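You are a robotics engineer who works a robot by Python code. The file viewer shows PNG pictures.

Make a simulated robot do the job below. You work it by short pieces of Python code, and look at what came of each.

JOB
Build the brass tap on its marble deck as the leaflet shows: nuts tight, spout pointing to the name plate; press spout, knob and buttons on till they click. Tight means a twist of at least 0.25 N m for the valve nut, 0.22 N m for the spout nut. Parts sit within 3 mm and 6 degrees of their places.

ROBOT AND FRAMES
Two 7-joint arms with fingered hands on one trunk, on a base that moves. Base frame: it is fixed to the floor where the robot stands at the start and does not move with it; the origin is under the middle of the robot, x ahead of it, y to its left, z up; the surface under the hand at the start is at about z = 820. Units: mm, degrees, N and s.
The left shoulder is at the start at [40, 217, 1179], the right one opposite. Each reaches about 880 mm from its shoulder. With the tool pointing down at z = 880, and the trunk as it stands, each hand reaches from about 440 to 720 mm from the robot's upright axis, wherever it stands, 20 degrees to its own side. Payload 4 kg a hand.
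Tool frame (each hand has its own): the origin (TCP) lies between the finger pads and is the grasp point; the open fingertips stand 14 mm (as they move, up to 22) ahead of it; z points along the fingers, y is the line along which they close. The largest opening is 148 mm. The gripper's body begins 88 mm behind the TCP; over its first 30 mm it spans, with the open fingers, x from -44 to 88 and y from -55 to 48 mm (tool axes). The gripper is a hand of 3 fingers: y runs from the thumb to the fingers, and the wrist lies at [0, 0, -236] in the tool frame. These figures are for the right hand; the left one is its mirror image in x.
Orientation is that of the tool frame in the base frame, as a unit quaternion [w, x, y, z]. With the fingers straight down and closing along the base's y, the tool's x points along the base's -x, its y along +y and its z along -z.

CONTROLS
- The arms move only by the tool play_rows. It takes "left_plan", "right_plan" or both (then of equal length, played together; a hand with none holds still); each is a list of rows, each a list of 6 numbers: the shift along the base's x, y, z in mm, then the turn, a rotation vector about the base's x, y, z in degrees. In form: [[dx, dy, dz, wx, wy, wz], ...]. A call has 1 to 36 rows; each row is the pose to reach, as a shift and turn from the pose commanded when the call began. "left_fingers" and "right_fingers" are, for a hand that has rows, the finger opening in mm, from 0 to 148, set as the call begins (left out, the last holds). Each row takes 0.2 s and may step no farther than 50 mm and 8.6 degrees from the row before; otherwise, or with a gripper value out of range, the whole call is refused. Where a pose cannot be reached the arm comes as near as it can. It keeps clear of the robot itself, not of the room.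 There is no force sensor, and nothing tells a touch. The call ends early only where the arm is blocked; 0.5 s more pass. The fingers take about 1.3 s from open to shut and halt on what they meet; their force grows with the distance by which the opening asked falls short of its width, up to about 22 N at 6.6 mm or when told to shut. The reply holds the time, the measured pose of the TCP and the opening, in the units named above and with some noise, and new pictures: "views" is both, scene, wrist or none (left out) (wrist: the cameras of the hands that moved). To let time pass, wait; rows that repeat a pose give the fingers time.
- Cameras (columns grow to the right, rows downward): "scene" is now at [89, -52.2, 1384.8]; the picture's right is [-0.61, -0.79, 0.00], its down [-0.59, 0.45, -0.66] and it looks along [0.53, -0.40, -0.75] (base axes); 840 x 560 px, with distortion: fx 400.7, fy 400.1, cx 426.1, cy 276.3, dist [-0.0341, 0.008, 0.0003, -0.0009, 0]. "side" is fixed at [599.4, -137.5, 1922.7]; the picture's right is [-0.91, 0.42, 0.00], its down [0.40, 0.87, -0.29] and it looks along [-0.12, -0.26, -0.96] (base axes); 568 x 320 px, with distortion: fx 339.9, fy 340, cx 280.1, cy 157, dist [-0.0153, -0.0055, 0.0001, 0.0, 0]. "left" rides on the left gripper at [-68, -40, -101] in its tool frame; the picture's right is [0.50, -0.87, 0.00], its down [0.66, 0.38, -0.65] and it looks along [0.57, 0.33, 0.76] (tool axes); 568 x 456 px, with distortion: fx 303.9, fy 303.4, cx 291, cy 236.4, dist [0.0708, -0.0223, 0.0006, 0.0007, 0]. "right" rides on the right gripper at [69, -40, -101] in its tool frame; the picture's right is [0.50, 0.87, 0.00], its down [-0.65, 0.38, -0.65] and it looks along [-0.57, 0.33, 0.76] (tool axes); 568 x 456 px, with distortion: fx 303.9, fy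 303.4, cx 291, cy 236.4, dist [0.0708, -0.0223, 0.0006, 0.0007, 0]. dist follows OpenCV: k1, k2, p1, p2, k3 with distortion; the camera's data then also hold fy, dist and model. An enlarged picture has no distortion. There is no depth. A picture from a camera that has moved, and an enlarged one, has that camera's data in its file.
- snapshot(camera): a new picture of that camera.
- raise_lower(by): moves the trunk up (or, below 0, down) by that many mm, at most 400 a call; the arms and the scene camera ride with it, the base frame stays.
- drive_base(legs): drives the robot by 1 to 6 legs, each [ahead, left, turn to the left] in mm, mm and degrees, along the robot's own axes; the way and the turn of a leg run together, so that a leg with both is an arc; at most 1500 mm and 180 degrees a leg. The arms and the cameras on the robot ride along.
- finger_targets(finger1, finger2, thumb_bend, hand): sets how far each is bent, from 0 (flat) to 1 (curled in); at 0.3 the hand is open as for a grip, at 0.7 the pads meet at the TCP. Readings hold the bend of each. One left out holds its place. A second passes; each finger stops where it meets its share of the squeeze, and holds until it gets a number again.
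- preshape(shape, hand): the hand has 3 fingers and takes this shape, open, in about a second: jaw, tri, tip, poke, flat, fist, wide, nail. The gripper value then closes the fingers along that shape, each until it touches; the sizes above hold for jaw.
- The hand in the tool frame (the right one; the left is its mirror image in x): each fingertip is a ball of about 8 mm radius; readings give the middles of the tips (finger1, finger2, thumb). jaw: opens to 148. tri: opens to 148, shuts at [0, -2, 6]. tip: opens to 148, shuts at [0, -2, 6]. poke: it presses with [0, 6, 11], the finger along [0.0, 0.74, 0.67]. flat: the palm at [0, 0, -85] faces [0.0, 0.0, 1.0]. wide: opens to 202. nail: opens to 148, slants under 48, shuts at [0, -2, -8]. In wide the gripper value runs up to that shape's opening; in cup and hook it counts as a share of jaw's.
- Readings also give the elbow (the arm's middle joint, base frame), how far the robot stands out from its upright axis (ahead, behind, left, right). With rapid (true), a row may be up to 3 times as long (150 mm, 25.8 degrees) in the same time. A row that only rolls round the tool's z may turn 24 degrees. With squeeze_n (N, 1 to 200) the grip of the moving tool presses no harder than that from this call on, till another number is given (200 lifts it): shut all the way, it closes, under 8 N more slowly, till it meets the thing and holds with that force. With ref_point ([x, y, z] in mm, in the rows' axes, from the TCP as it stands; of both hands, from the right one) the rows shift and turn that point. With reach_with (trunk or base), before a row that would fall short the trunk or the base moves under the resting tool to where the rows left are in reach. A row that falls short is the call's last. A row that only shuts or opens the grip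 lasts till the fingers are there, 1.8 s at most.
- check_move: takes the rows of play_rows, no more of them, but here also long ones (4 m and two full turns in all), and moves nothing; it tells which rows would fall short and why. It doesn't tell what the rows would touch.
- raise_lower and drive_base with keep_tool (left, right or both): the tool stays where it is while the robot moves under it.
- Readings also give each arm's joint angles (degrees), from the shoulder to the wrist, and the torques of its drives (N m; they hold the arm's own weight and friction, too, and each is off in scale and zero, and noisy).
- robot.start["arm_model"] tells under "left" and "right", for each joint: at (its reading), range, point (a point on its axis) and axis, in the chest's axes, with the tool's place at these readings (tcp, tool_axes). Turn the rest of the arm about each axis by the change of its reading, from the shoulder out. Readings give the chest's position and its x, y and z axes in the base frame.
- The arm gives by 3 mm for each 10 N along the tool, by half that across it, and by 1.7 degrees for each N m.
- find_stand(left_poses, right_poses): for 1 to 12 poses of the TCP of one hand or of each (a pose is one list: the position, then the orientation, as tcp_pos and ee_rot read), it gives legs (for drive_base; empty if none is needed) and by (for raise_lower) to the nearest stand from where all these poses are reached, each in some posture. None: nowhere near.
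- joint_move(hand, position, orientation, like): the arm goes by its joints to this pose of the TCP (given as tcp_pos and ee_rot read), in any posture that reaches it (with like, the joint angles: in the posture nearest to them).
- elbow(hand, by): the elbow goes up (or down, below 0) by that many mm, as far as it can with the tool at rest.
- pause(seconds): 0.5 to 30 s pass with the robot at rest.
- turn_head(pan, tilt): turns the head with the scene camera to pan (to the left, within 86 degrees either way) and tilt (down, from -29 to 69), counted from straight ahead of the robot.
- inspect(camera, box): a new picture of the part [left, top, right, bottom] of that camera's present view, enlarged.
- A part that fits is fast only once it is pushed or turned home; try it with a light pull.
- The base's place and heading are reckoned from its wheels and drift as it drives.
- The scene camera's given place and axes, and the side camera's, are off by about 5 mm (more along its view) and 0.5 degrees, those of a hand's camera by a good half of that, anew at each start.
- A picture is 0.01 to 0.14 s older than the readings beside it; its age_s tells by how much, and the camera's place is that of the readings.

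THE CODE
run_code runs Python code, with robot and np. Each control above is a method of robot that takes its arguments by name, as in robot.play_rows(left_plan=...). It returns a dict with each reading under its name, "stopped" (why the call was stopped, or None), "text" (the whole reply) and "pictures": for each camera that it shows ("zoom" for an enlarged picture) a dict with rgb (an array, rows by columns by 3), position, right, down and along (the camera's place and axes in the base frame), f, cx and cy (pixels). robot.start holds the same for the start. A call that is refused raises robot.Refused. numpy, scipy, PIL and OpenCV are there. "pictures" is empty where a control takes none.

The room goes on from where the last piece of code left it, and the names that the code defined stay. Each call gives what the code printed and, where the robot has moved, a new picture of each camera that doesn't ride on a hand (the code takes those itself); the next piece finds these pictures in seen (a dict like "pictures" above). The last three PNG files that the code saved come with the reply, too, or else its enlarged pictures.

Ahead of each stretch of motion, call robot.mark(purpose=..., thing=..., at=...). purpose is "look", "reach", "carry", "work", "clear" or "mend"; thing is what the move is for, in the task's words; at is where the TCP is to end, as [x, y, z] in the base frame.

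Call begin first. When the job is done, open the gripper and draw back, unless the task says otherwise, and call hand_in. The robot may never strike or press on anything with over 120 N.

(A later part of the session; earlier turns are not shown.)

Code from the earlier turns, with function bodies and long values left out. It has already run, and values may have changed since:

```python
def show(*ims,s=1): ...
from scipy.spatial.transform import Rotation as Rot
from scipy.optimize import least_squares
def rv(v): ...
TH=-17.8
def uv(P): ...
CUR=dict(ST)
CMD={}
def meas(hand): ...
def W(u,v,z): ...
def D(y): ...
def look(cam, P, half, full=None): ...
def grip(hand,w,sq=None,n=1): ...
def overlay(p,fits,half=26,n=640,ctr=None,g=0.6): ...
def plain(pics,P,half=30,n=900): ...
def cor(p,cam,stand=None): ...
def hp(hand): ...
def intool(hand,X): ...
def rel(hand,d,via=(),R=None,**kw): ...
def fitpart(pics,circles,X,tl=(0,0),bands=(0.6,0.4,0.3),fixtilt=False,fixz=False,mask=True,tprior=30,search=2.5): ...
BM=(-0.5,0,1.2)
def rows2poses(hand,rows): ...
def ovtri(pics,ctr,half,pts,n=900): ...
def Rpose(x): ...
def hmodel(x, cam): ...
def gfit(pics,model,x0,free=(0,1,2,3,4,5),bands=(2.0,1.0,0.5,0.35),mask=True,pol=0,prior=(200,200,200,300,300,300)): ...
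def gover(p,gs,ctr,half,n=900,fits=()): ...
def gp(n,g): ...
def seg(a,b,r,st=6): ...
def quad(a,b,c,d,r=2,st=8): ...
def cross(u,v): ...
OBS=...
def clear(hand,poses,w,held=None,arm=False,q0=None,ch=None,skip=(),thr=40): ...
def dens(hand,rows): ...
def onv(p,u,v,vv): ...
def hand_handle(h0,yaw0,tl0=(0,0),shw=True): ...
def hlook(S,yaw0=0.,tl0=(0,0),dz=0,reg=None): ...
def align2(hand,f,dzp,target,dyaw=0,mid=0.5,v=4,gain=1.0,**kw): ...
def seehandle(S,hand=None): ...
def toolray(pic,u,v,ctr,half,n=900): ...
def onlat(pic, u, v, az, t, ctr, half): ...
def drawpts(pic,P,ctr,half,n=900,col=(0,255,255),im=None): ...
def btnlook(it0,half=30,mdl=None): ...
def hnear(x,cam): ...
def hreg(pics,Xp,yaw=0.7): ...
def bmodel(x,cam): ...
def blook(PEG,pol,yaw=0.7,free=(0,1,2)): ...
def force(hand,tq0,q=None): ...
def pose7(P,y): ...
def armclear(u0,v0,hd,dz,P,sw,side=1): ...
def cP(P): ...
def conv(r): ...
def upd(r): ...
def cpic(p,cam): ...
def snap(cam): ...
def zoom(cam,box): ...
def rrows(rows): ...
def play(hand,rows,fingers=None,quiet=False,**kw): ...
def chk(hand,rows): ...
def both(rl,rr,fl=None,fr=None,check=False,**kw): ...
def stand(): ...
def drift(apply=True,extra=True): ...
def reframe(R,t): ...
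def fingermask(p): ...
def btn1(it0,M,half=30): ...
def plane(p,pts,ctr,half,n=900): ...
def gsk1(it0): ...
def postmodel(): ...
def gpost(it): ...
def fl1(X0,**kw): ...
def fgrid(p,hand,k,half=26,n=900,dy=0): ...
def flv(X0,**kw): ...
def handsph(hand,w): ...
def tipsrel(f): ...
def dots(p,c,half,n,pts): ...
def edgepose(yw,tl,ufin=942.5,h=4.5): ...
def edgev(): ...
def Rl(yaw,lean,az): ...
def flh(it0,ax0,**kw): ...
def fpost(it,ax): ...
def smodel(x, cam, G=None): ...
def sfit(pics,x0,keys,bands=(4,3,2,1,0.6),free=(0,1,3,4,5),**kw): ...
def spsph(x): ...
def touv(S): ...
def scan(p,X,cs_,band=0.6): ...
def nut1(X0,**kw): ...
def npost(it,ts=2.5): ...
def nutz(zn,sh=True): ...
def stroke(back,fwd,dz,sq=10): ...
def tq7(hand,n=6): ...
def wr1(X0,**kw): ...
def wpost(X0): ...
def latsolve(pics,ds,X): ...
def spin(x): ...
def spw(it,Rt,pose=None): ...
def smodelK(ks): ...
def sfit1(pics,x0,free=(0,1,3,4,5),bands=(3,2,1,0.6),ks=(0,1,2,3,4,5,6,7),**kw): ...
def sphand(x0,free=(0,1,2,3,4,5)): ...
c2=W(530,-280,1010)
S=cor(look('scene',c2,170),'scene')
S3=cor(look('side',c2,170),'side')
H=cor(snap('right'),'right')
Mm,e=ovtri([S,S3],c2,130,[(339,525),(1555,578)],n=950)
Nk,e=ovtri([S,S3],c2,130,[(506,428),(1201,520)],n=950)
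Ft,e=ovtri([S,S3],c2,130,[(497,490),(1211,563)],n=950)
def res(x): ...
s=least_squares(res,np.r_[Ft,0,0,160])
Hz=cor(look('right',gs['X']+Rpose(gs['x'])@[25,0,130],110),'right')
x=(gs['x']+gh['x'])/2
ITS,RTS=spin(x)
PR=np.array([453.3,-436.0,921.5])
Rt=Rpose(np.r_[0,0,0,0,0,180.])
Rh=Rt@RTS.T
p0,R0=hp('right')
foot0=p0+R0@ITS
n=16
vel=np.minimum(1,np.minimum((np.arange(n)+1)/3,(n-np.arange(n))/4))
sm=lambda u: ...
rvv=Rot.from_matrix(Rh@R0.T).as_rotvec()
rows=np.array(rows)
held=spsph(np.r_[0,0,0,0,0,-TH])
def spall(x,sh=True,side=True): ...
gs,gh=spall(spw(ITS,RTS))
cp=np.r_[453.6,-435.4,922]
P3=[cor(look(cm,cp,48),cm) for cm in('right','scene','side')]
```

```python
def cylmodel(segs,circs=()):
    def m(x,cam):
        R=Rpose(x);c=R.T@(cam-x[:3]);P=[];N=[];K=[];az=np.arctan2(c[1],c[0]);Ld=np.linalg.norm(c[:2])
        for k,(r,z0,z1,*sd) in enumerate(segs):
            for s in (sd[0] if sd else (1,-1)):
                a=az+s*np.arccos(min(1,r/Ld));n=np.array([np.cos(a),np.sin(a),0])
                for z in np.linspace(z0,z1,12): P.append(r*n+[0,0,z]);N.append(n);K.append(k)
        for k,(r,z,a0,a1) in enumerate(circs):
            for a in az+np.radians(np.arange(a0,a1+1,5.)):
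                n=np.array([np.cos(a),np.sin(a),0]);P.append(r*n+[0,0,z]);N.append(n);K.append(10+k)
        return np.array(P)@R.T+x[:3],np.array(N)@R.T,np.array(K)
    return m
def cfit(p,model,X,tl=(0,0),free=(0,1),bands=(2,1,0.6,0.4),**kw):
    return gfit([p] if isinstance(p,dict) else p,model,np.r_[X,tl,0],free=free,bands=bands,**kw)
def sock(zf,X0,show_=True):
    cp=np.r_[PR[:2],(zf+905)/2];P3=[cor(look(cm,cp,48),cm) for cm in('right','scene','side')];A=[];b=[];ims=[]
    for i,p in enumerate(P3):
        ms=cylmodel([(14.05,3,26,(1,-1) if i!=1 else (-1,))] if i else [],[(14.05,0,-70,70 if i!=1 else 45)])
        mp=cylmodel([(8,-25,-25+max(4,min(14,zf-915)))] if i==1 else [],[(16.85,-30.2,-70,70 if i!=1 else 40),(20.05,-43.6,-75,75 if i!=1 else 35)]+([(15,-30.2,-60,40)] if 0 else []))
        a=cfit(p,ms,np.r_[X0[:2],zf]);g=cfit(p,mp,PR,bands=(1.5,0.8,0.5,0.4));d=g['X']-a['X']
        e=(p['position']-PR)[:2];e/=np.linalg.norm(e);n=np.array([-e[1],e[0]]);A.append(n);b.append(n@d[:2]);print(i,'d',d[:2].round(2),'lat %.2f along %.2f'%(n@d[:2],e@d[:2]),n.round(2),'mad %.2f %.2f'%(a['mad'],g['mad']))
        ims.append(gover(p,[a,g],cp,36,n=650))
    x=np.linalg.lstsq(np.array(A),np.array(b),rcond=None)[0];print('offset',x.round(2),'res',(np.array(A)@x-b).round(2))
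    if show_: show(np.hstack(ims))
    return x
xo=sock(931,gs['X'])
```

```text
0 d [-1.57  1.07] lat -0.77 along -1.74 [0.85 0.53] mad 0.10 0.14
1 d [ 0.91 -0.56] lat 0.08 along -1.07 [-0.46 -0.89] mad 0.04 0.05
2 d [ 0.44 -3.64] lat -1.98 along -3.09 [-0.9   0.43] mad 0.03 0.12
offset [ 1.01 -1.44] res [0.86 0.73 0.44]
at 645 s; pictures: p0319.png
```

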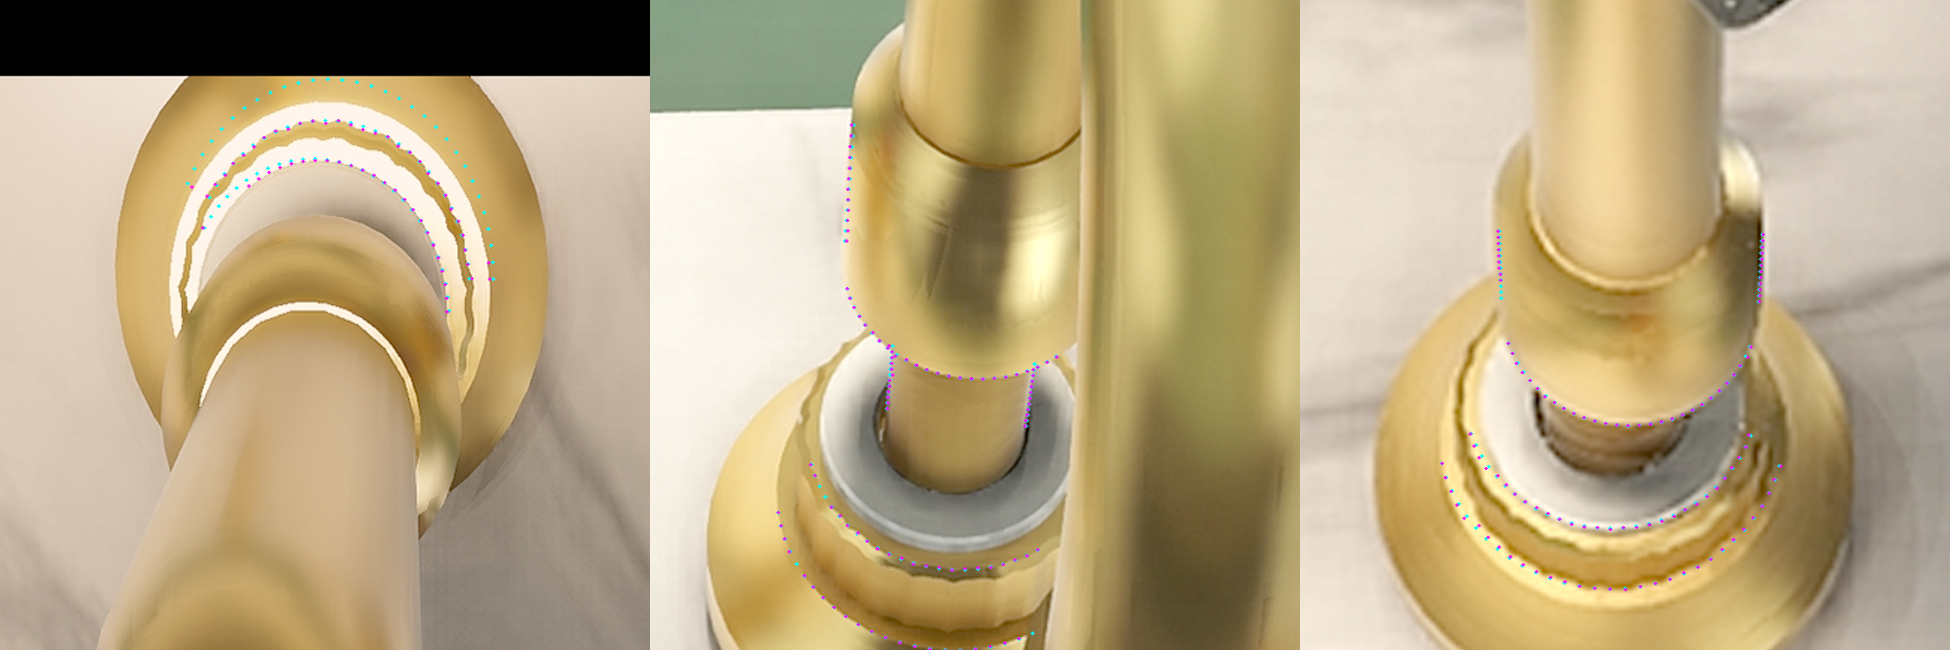

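```python
def sock(zf,X0,show_=True):
    cp=np.r_[PR[:2],(zf+895)/2];P3=[cor(look(cm,cp,52),cm) for cm in('right','scene','side')];A=[];b=[];ims=[]
    for i,p in enumerate(P3):
        if i==0:
            g=fitpart([p],[(20.05,-43.6,(0,95),(-.6,-.6,-.6)),(28.1,-56,(80,22),BM),(28.1,-56,(-80,22),BM)],PR,fixtilt=True,fixz=True,search=5)
            a=fitpart([p],[(14.05,0,(0,80),BM)],np.r_[X0[:2],zf],fixtilt=True,fixz=True,search=5)
        elif i==1:
            g=fitpart([p],[(20.05,-43.6,(-25,60),0),(28.1,-63.5,(-40,30),BM),(16.85,-30.2,(-15,50),0)],PR,fixtilt=True,fixz=True,search=2)
            a=fitpart([p],[(14.05,0,(-15,60),0)],np.r_[X0[:2],zf],fixtilt=True,fixz=True,search=3)
        else:
            g=fitpart([p],[(20.05,-43.6,(0,70),0),(28.1,-63.5,(0,75),BM),(28.1,-56,(110,15),BM),(28.1,-56,(-110,15),BM)],PR,fixtilt=True,fixz=True,search=4)
            a=fitpart([p],[(14.05,0,(0,70),0),(14.2,15,(90,8),0),(14.2,15,(-90,8),0)],np.r_[X0[:2],zf],fixtilt=True,fixz=True,search=3)
        d=g['X']-a['X']
        e=(p['position']-PR)[:2];e/=np.linalg.norm(e);n=np.array([-e[1],e[0]]);A.append(n);b.append(n@d[:2]);print(i,'post',g['X'][:2].round(2),'d',d[:2].round(2),'lat %.2f along %.2f'%(n@d[:2],e@d[:2]),n.round(2),'mad %.2f %.2f'%(a['mad'],g['mad']))
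        g['circles']=g['circles']+[(8,-28)]
        ims.append(overlay(p,[a,g],ctr=cp,half=38,n=650))
    x=np.linalg.lstsq(np.array(A),np.array(b),rcond=None)[0];print('offset',x.round(2),'res',(np.array(A)@x-b).round(2))
    if show_: show(np.hstack(ims))
    return x
xo=sock(931,gs['X'])
```

```text
0 post [ 452.17 -434.04] d [-4.04  6.22] lat -0.13 along -7.42 [0.85 0.53] mad 0.13 0.04
1 post [ 454.3  -435.39] d [ 0.95 -0.49] lat 0.00 along -1.07 [-0.46 -0.89] mad 0.03 0.06
2 post [ 453.56 -438.05] d [-0.06 -3.68] lat -1.54 along -3.34 [-0.9   0.43] mad 0.07 0.08
offset [ 0.99 -0.96] res [0.46 0.39 0.23]
at 645 s; pictures: p0320.png
```

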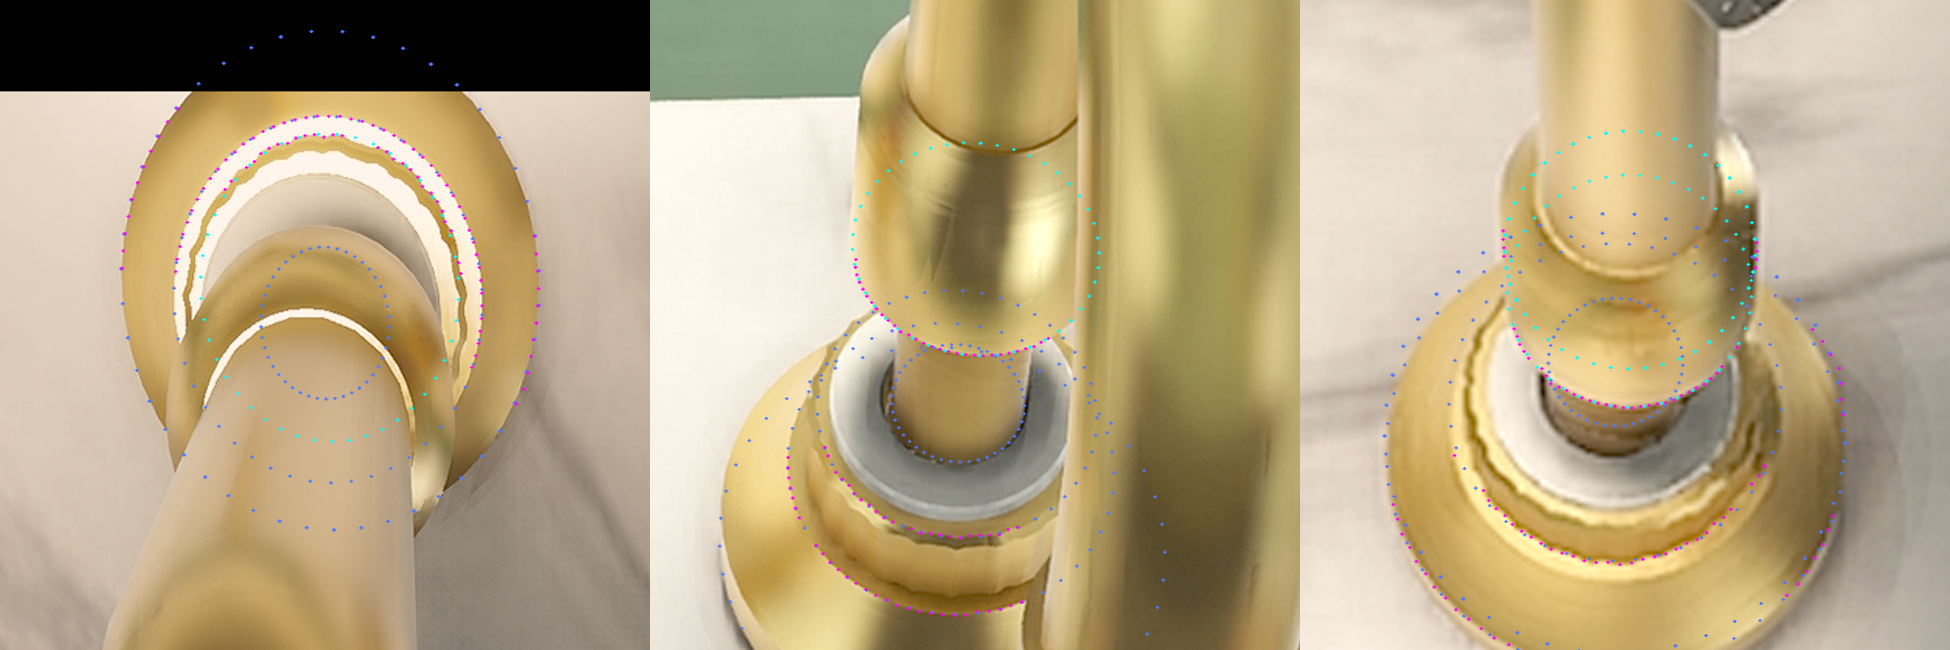

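```python
ITS,RTS=spin((gs['x']+gh['x'])/2)
robot.mark(purpose='carry',thing='spout',at=[415.6,-416.1,1068])
tq0=np.array(CUR['right_joint torques'])
rows=np.array([[1.0*min(1,(k+1)/2),-0.55*min(1,(k+1)/2),-z_,0,0,0] for k,z_ in enumerate((1.5,4,6.5,8.5,10.5,12.5,15,17.5,19))])
play('right',rows);print('force',force('right',tq0).round(1))
gs,gh=spall(spw(ITS,RTS))
cp=np.r_[453.6,-435.4,912];P3=[cor(look(cm,cp,48),cm) for cm in('right','scene','side')]
plain(P3,cp,half=42,n=640)
```

```text
t=647.1 right p=[ 413.93 -417.53 1084.61] lag=[-1.44 -1.08  0.67] yaw'=123.9 tilt=[ 0.81 -1.11] w=10.8 q=[ 110.   13.  -83.  118. -105.  111.   26.] elbow_uv=[ 516. -547. 1312.]
   tips=[[5.1, 4.5, 1.3], [-0.8, -0.7, -0.1], [-0.1, -6.6, 3.9]] tq=[22.13, 1.73, 5.35, -2.93, -0.13, -0.1, -0.13]
force [-0.7 -0.3  1. ]
foot [ 454.68 -435.91  911.54] [ 566.2 -276.   911.5] tilt [ 0.21 -0.4 ] yaw 179.8 mad 0.14
foot [ 454.36 -438.46  912.97] [ 566.6 -278.6  913. ] tilt [-0.99  0.38] yaw 179.7 mad 0.08
 in tool [ 27.5 -31.6 172.6] [-0.65 -0.38] 124.2
at 647 s; pictures: scene, side, p0321.png, p0322.png
```

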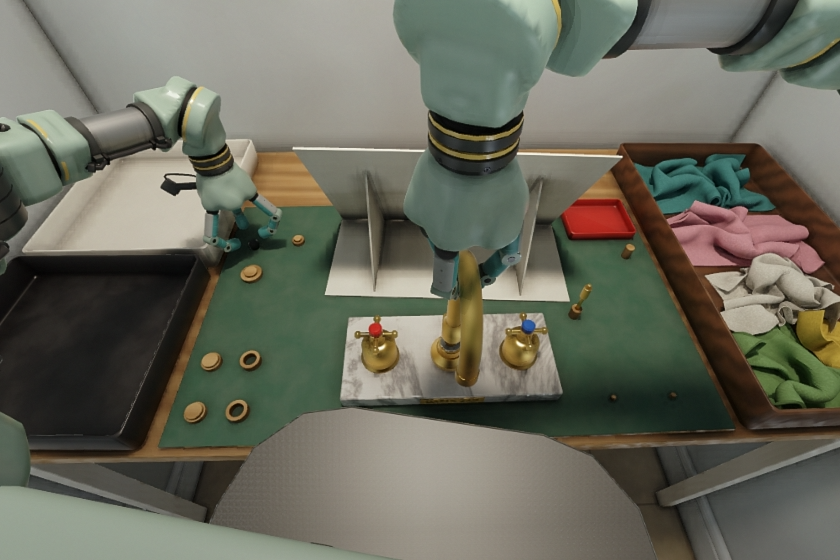

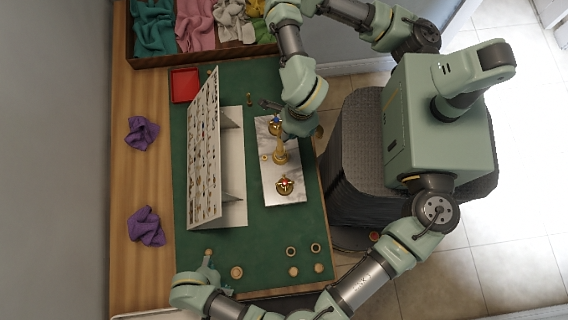

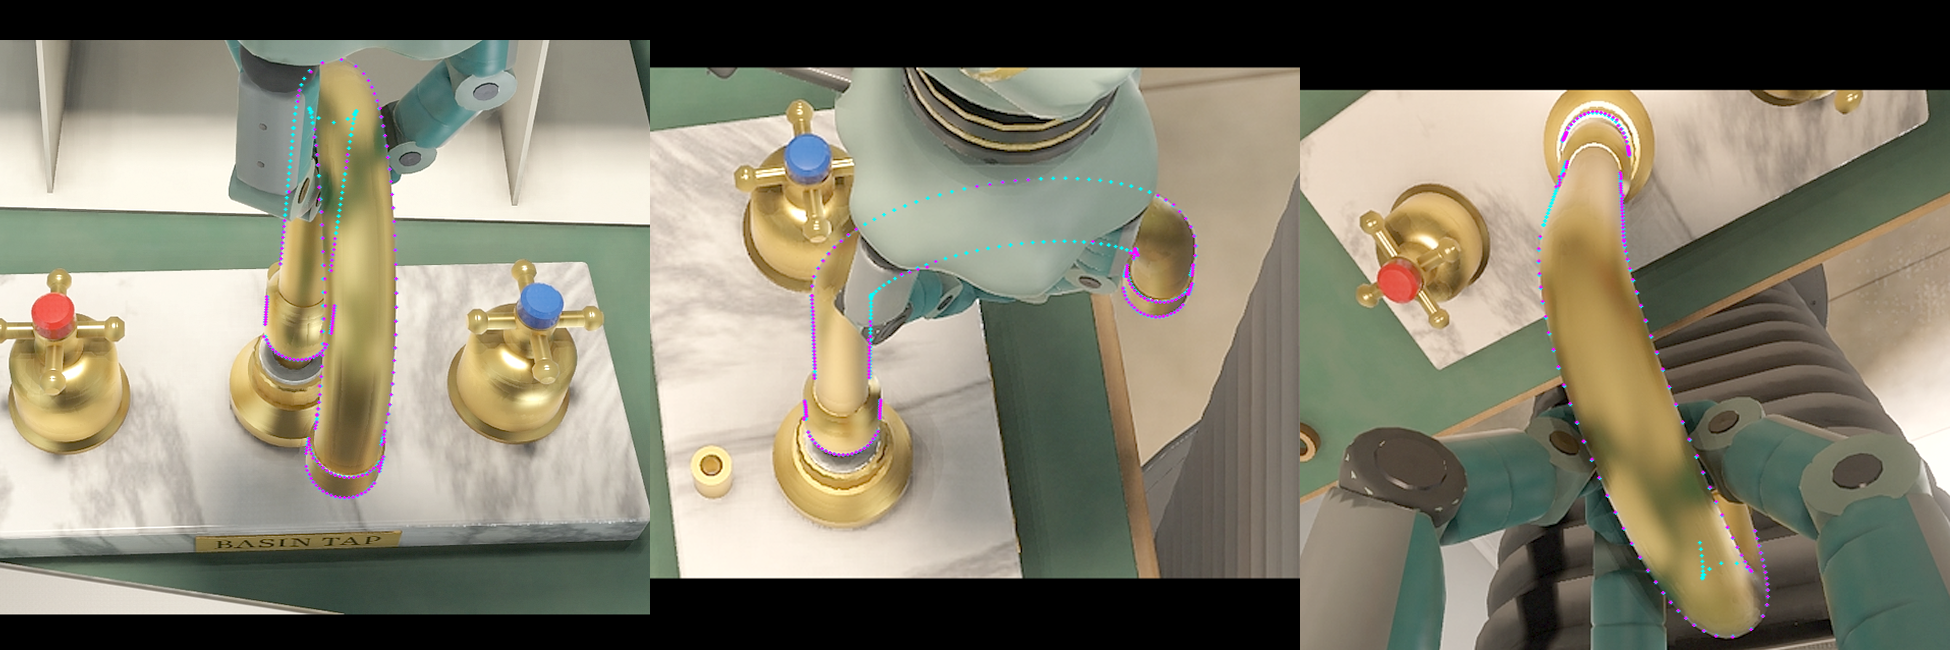

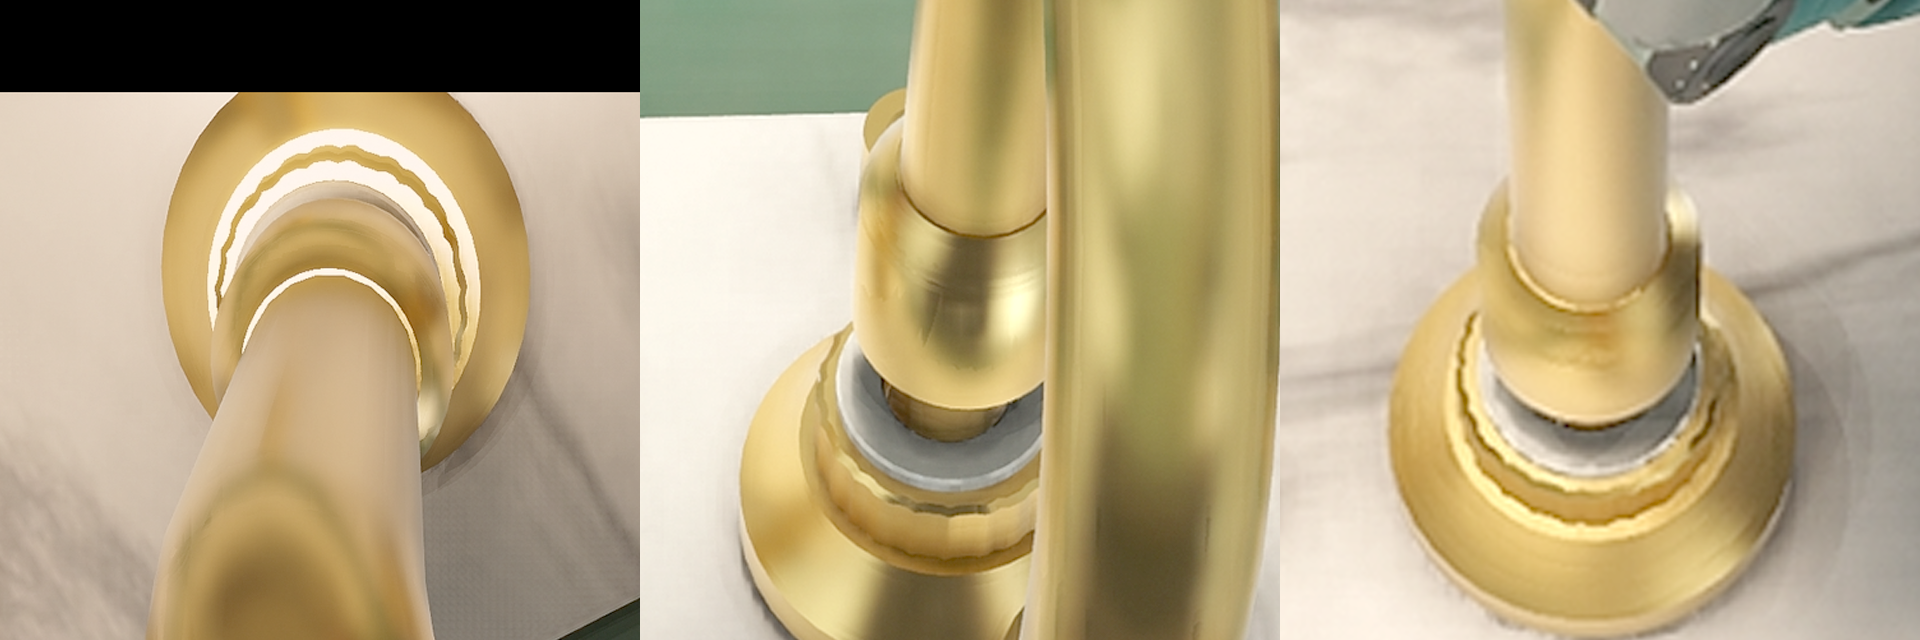

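```python
ITS,RTS=spin(gs['x']);tq0=np.array(CUR['right_joint torques'])
rel('right',[0.3,0,-19],v=4);print('force',force('right',tq0).round(1))
x=gs['x'].copy();x[2]=897
gs,gh=spall(x)
cp=np.r_[453.6,-435.4,902];P3=[cor(look(cm,cp,48),cm) for cm in('right','scene','side')]
plain(P3,cp,half=42,n=640)
```

```text
t=649.1 right p=[ 415.6  -416.33 1067.82] lag=[-2.74 -0.38  1.47] yaw'=123.9 tilt=[ 0.91 -0.99] w=10.8 q=[ 108.   13.  -85.  119. -106.  110.   28.] elbow_uv=[ 521. -544. 1300.]
   tips=[[5.1, 4.5, 1.3], [-0.8, -0.7, -0.1], [-0.1, -6.6, 3.9]] tq=[21.98, 0.76, 4.98, -2.73, -0.15, -0.05, -0.11]
force [-0.   0.2  1.2]
foot [ 455.07 -435.58  894.73] [ 566.4 -275.6  894.7] tilt [-0.17 -0.23] yaw 179.9 mad 0.14
foot [ 454.09 -435.8   896.22] [ 565.6 -276.1  896.2] tilt [-0.53 -0.  ] yaw 179.7 mad 0.09
 in tool [ 25.7 -29.8 172.5] [-1.07  0.1 ] 124.2
at 649 s; pictures: scene, side, p0323.png, p0324.png
```

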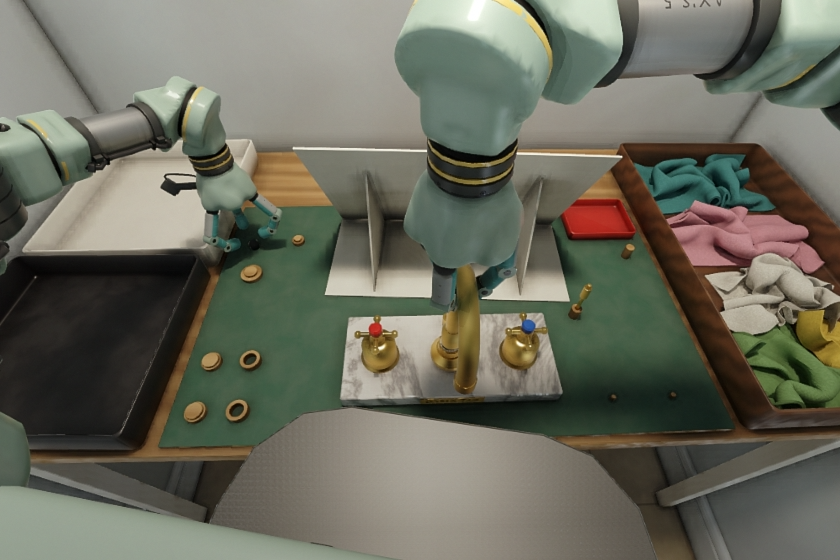

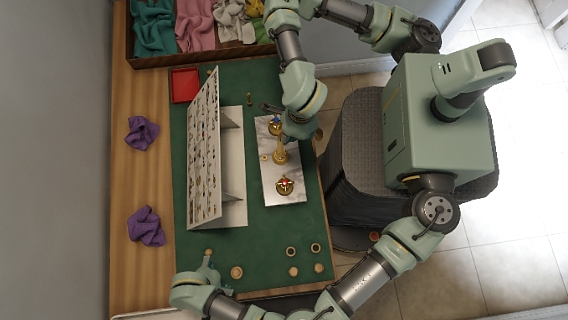

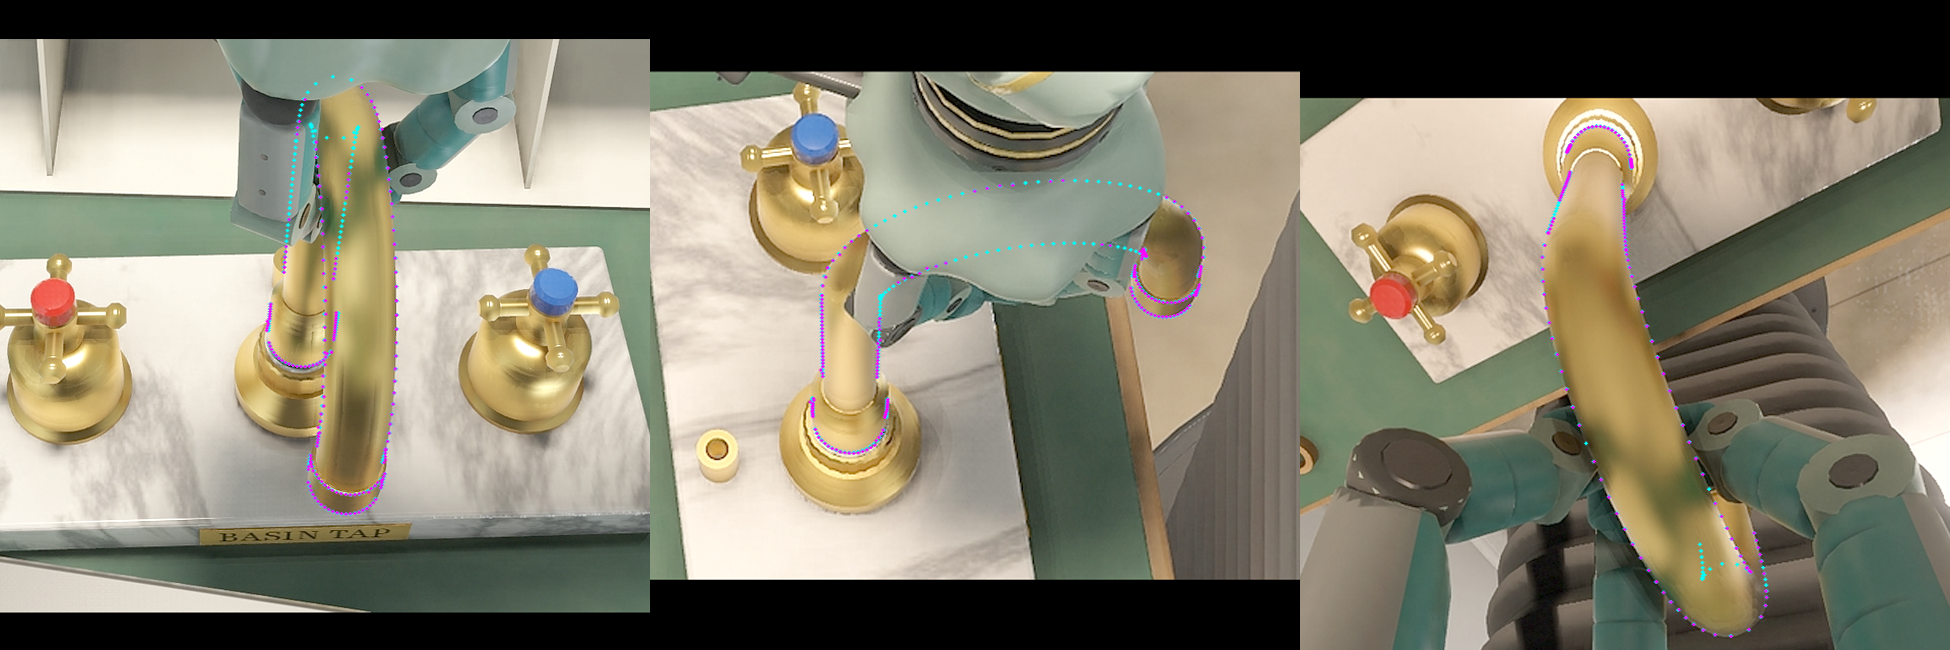

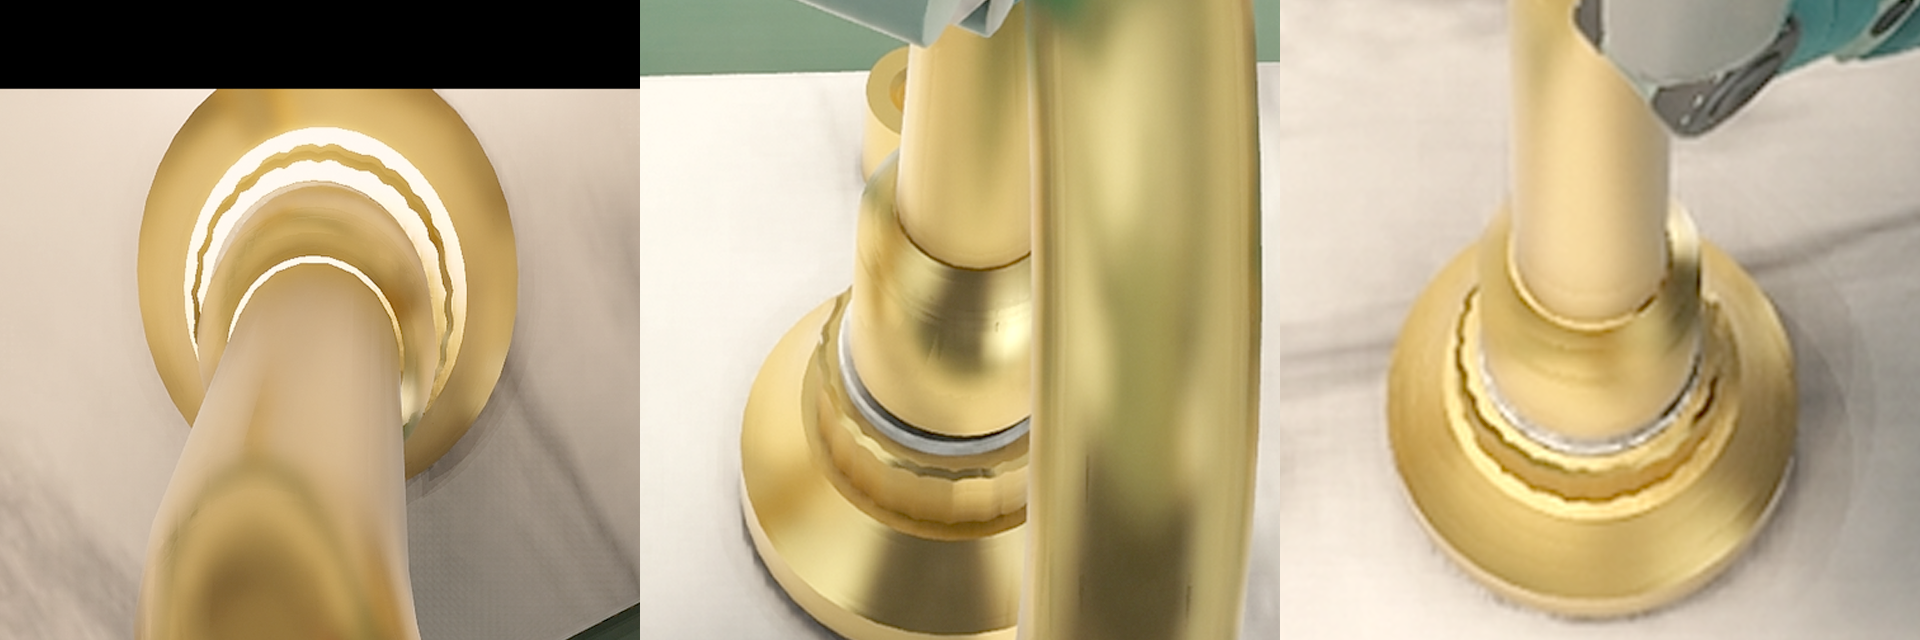

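```python
XS=np.r_[453.8,-435.8,894.7,0,0,180];OBS['spout']=touv(spsph(XS))
p0,R0=hp('right');Pg=np.r_[453.8,-435.8,894.7+136];Rg=D(90)
n=15;rows=[];rvv=Rot.from_matrix(Rg@R0.T).as_rotvec();ws=[]
for k in range(n):
    u_=(k+1)/n;zz=(Pg[2]-p0[2])*sm(u_/0.55);a=sm((u_-0.25)/0.55);b=sm((u_-0.5)/0.5)
    rows.append(np.r_[(Pg-p0)[:2]*a,zz,np.degrees(rvv*b)])
rows=np.array(rows);ps_=rows2poses('right',rows);off=p0-meas('right')[0];ps_=[(P+off,R) for P,R in ps_]
for k in range(n):
    w=min(60,11+max(0,k-1)*15);print(k,w,end=' ');clear('right',[ps_[k]],w,skip=('post',),thr=15)
print(np.abs(np.diff(rows,axis=0)).max(0))
```

```text
0 11 {'spout': (0.5, 0, [542, -257, 1062])}
1 11 {'spout': (1.5, 0, [545, -255, 1063])}
2 26 {'spout': (4.8, 0, [548, -253, 1053])}
3 41 {'spout': (7.4, 0, [551, -251, 1041])}
4 56 {'spout': (8.6, 0, [560, -247, 1034])}
5 60 {'spout': (8.4, 0, [567, -247, 1028])}
6 60 {'spout': (8.4, 0, [573, -248, 1024])}
7 60 {'spout': (8.9, 0, [493, -247, 1090])}
8 60 {'spout': (9.7, 0, [506, -248, 1096])}
9 60 {'spout': (12.6, 0, [515, -245, 1096])}
10 60 {}
11 60 {}
12 60 {}
13 60 {}
14 60 {}
[6.85 3.49 6.66 0.24 0.12 6.7 ]
at 649 s; pictures: none, as the robot has not moved
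```

```python
robot.mark(purpose='reach',thing='spout',at=[float(v) for v in Pg])
play('right',rows[:2],quiet=True)
base=rows[1];r2=[np.r_[r[:3]-base[:3],r[3:]] for r in rows[2:]]
play('right',np.array(r2),58)
gs,gh=spall(XS)
print('tube in tool',intool('right',gh['X']+Rpose(gh['x'])@[0,0,128]))
```

```text
t=653.1 right p=[ 453.89 -436.49 1029.08] lag=[-0.25 -0.93 -1.01] yaw'=90.0 tilt=[-0.09 -0.16] w=57.1 q=[ 102.   14.  -87.  113. -113.  110.   54.] elbow_uv=[ 530. -557. 1260.]
   tips=[[32.0, 18.8, 6.1], [-31.5, 17.5, 6.0], [-0.3, -37.4, 6.0]] tq=[24.37, 0.17, 5.18, -1.76, -0.09, 0.04, -0.01]
foot [ 455.49 -435.52  894.69] [ 566.8 -275.4  894.7] tilt [-2.01  0.32] yaw 179.8 mad 0.15
foot [ 454.74 -437.46  895.04] [ 566.7 -277.5  895. ] tilt [-2.25  0.97] yaw 178.1 mad 0.14
 in tool [  0.3  -1.2 134. ] [ 0.06 -2.47] 91.9
tube in tool [0.13 4.33 6.16]
at 653 s; pictures: scene, side, p0325.png
```

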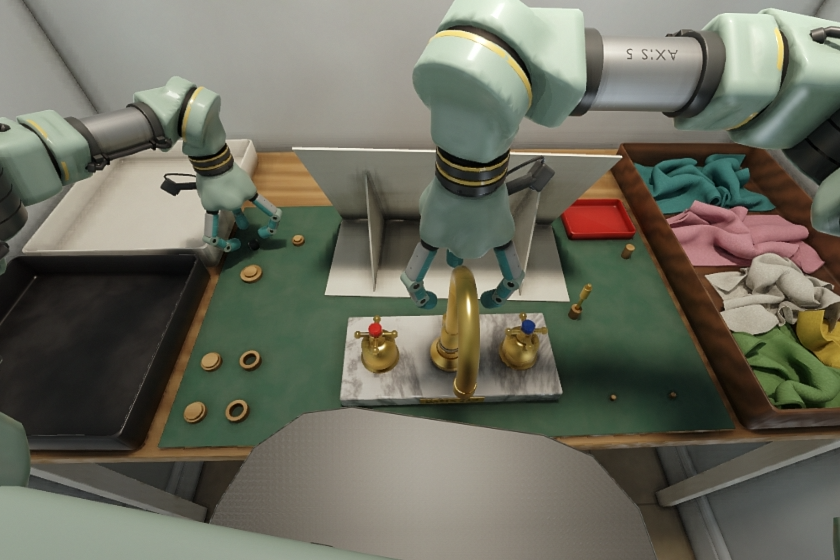

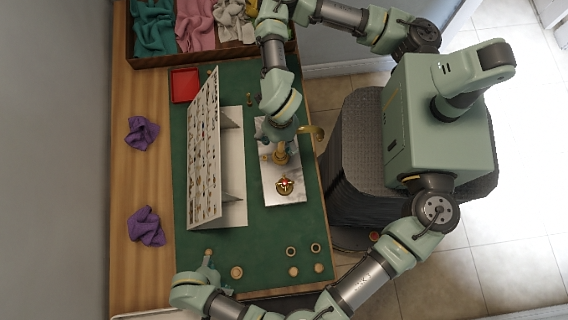

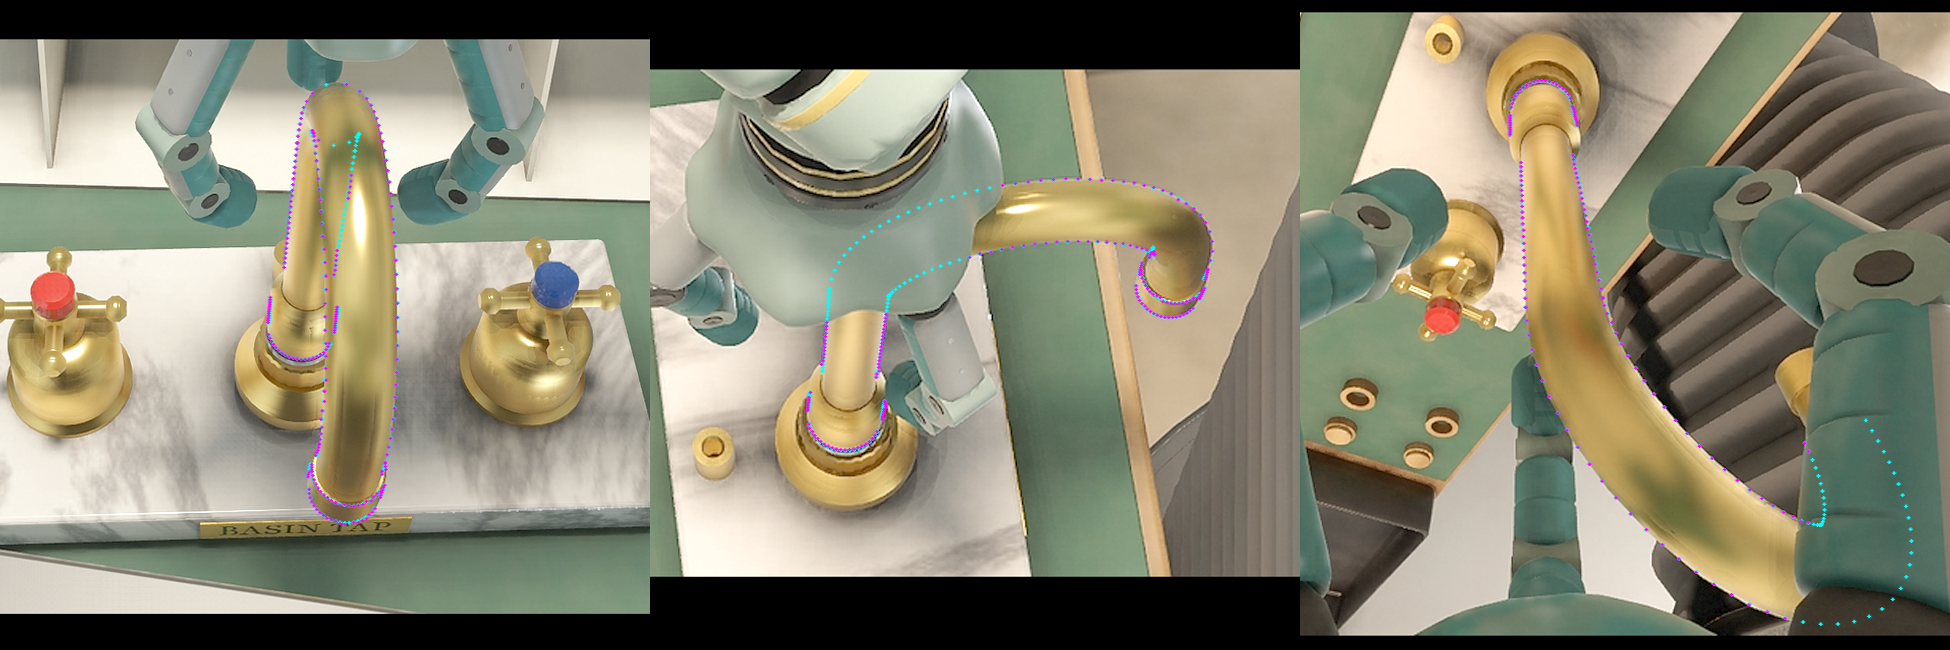

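```python
def footz(sh=False):
    cp=np.r_[PR[:2],905];p=cor(look('scene',cp,45),'scene')
    g=fitpart([p],[(20.05,-43.6,(-25,55),0),(28.1,-63.5,(-40,30),BM),(16.85,-30.2,(-15,50),0)],PR,fixtilt=True,fixz=True,search=2)
    a=fitpart([p],[(10.2,39.3,(-15,60),(-1,-1,-1))],np.r_[g['X'][:2],894],fixtilt=True,fixz=True,search=3,bands=(0.4,0.3))
    o=p['position'];d=a['X']+[0,0,39.3]-o;t=((g['X']-o)[:2]@d[:2])/(d[:2]@d[:2]);z=(o+t*d)[2]-39.3
    im=overlay(p,[g,a] if sh else [],ctr=cp,half=32,n=640);return z,im
z0,im0=footz(True)
grip('right',12.5,sq=200,n=4);tq0=np.array(CUR['right_joint torques'])
z1,im1=footz();print('foot z',z0,z1)
robot.mark(purpose='work',thing='spout',at=[453.8,-435.8,1022])
play('right',np.array([[0,0,-z_,0,0,0] for z_ in (1.5,3.5,5.5,7.5,9,9)]))
z2,im2=footz();print('force',force('right',tq0).round(1),'foot z',z2)
show(np.hstack([im0,im1,im2]))
gs,gh=spall(XS)
```

```text
t=655.0 right p=[ 453.88 -436.42 1028.6 ] lag=[-0.15 -0.83 -1.51] yaw'=90.1 tilt=[-0.09 -0.22] w=16.1 q=[ 102.   14.  -88.  113. -113.  110.   54.] elbow_uv=[ 528. -553. 1259.]
   tips=[[14.0, 6.5, 6.4], [-15.5, 7.6, 5.5], [0.1, -12.1, 4.4]] tq=[24.99, 0.33, 5.98, -1.92, -0.19, -0.14, -0.05]
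foot z 890.9414898499904 891.7436078567063
t=656.8 right p=[ 455.39 -436.9  1026.05] lag=[-0.95 -0.83  5.89] yaw'=90.0 tilt=[ 0.28 -0.17] w=16.9 q=[ 102.   14.  -88.  113. -113.  110.   54.] elbow_uv=[ 531. -558. 1256.]
   tips=[[14.3, 6.0, 5.3], [-13.8, 7.1, 5.3], [0.0, -11.1, 4.9]] tq=[17.42, -0.59, 2.75, -0.7, 0.1, -0.16, -0.06]
force [ 0.7 -1.9 14.5] foot z 890.3947487989337
foot [ 454.55 -434.75  892.71] [ 565.7 -275.   892.7] tilt [-0.53 -0.16] yaw 179.8 mad 0.16
foot [ 454.87 -437.7   894.09] [ 566.9 -277.7  894.1] tilt [-1.01  0.51] yaw 177.7 mad 0.14
 in tool [  0.7   1.  132. ] [ 0.1  -0.81] 92.3
at 657 s; pictures: scene, side, p0326.png, p0327.png
```

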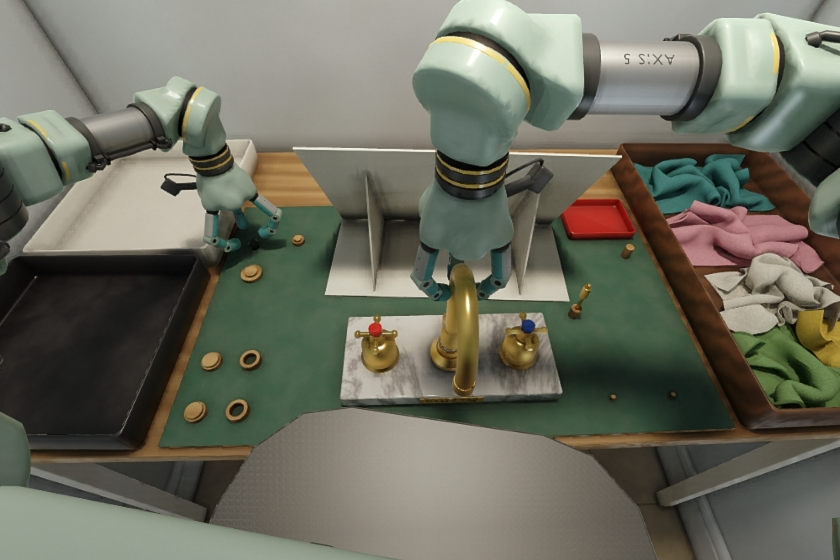

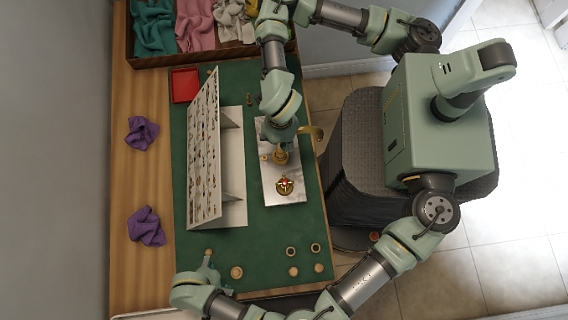

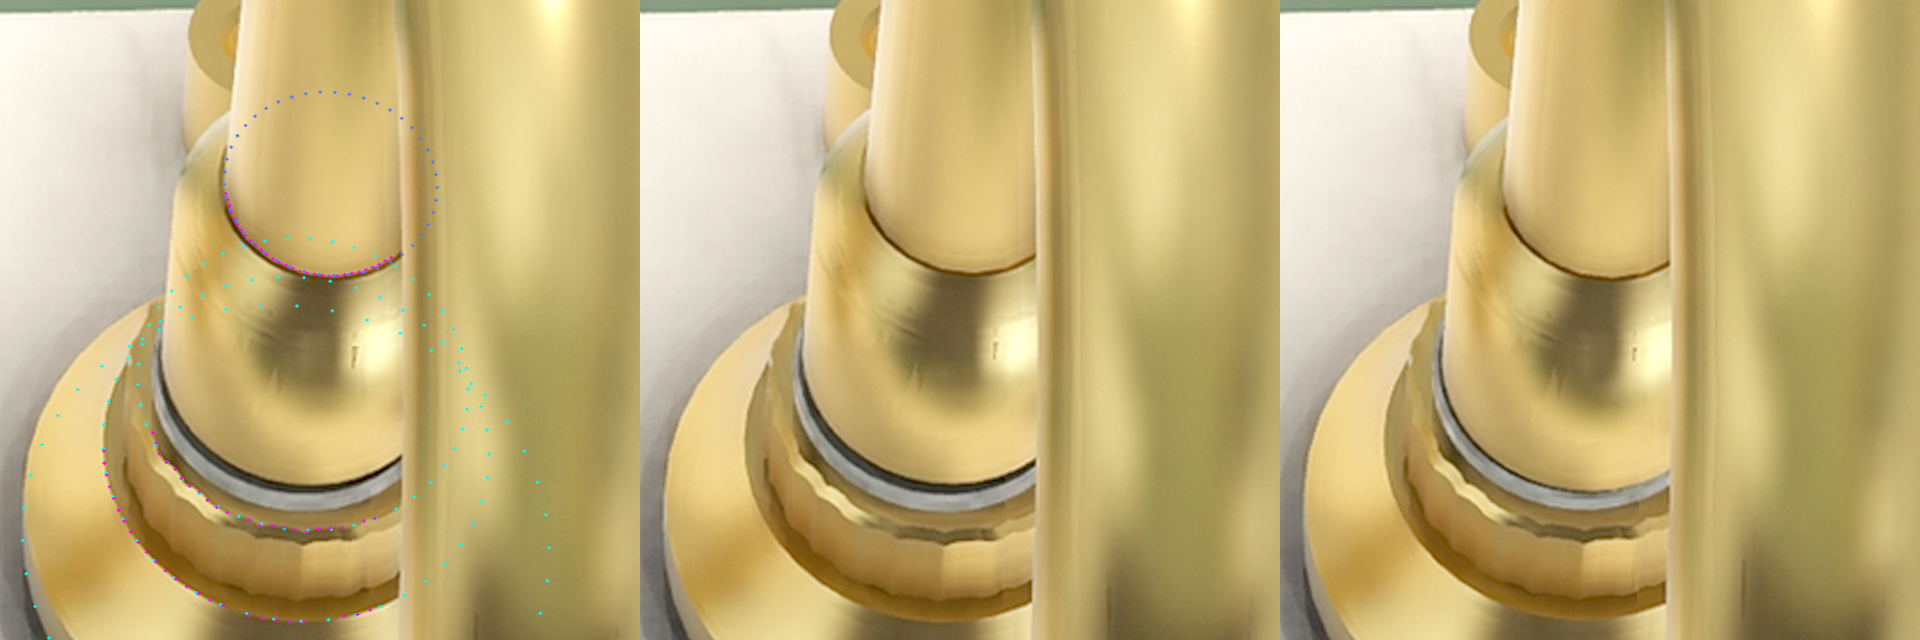

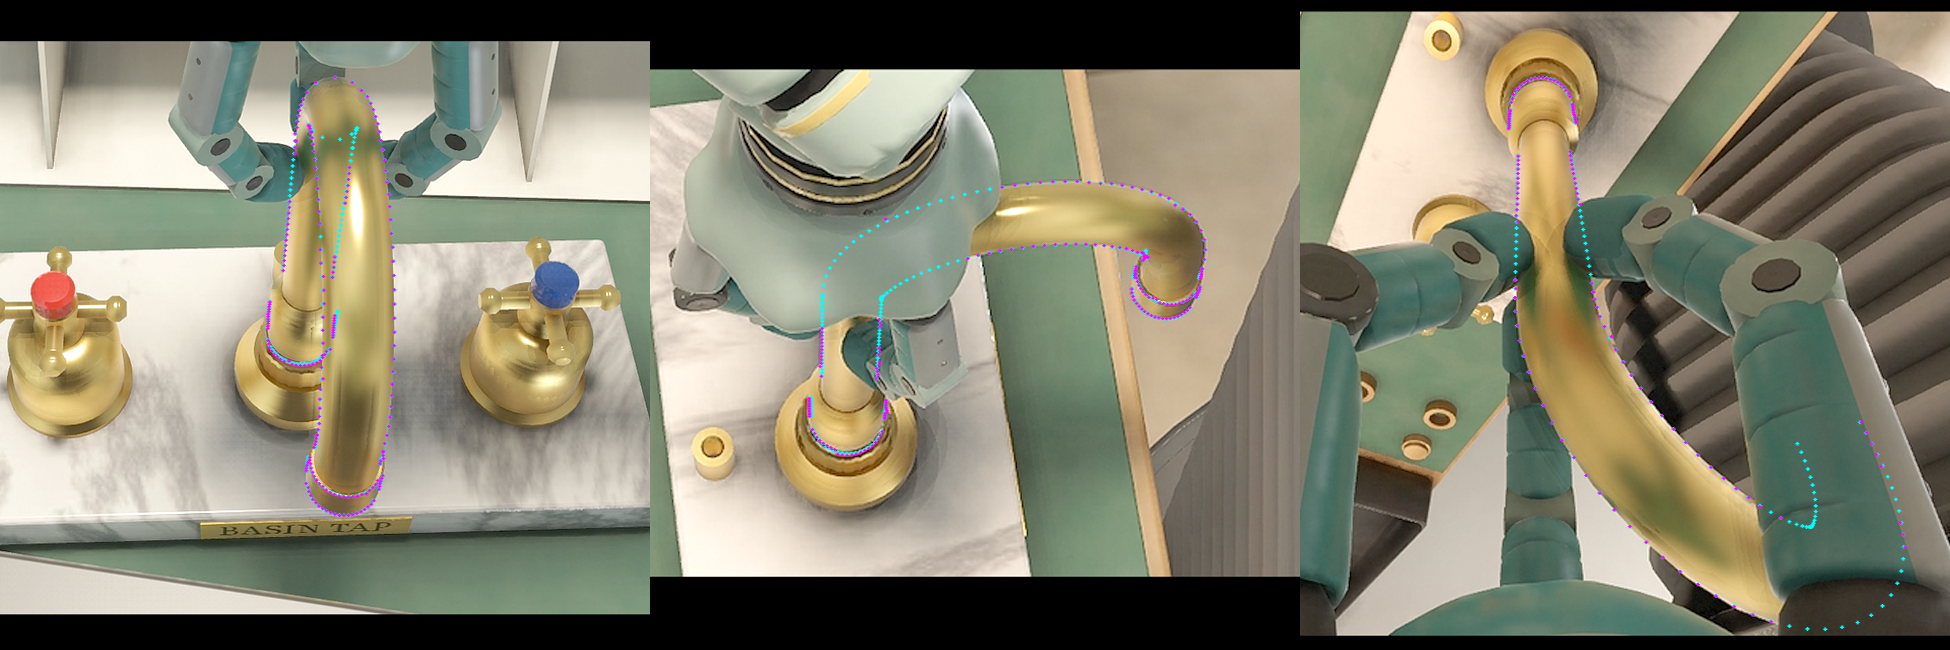

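```python
play('right',np.array([[0,0,-z_,0,0,0] for z_ in (1.8,3.2,3.2)]))
z3,im3=footz();print('force',force('right',tq0).round(1),'foot z',z3,'lag',meas('right')[0]-CMD['right'][0])
lagz=(meas('right')[0]-CMD['right'][0])[2]
up=lagz+4.5
play('right',np.array([[0,0,up*t,0,0,0] for t in (0.25,0.55,0.8,0.95,1,1)]))
z4,im4=footz();print('force',force('right',tq0).round(1),'foot z',z4)
show(np.hstack([im1,im3,im4]))
```

```text
t=657.7 right p=[ 454.66 -436.56 1025.54] lag=[-0.55 -2.23  8.39] yaw'=90.0 tilt=[ 0.27 -0.03] w=18.2 q=[ 102.   14.  -88.  113. -113.  110.   54.] elbow_uv=[ 531. -554. 1254.]
   tips=[[14.3, 6.0, 5.3], [-14.7, 7.6, 4.5], [-0.3, -10.7, 2.5]] tq=[14.73, -1.12, 1.82, -0.63, -0.02, -0.31, -0.03]
force [-0.  -2.5 19.4] foot z 890.4269961164748 lag [-0.55 -2.23  8.39]
t=659.3 right p=[ 454.56 -435.61 1027.27] lag=[-0.05 -1.63 -4.1 ] yaw'=90.0 tilt=[-0.12 -0.18] w=17.2 q=[ 102.   14.  -88.  113. -113.  110.   54.] elbow_uv=[ 527. -553. 1256.]
   tips=[[14.3, 6.0, 5.3], [-14.7, 5.3, 4.9], [0.3, -12.0, 4.0]] tq=[27.77, 1.52, 7.22, -1.41, 0.35, 0.29, -0.02]
force [ 2.5  0.6 -6.4] foot z 890.8994779074986
at 659 s; pictures: scene, side, p0328.png
```

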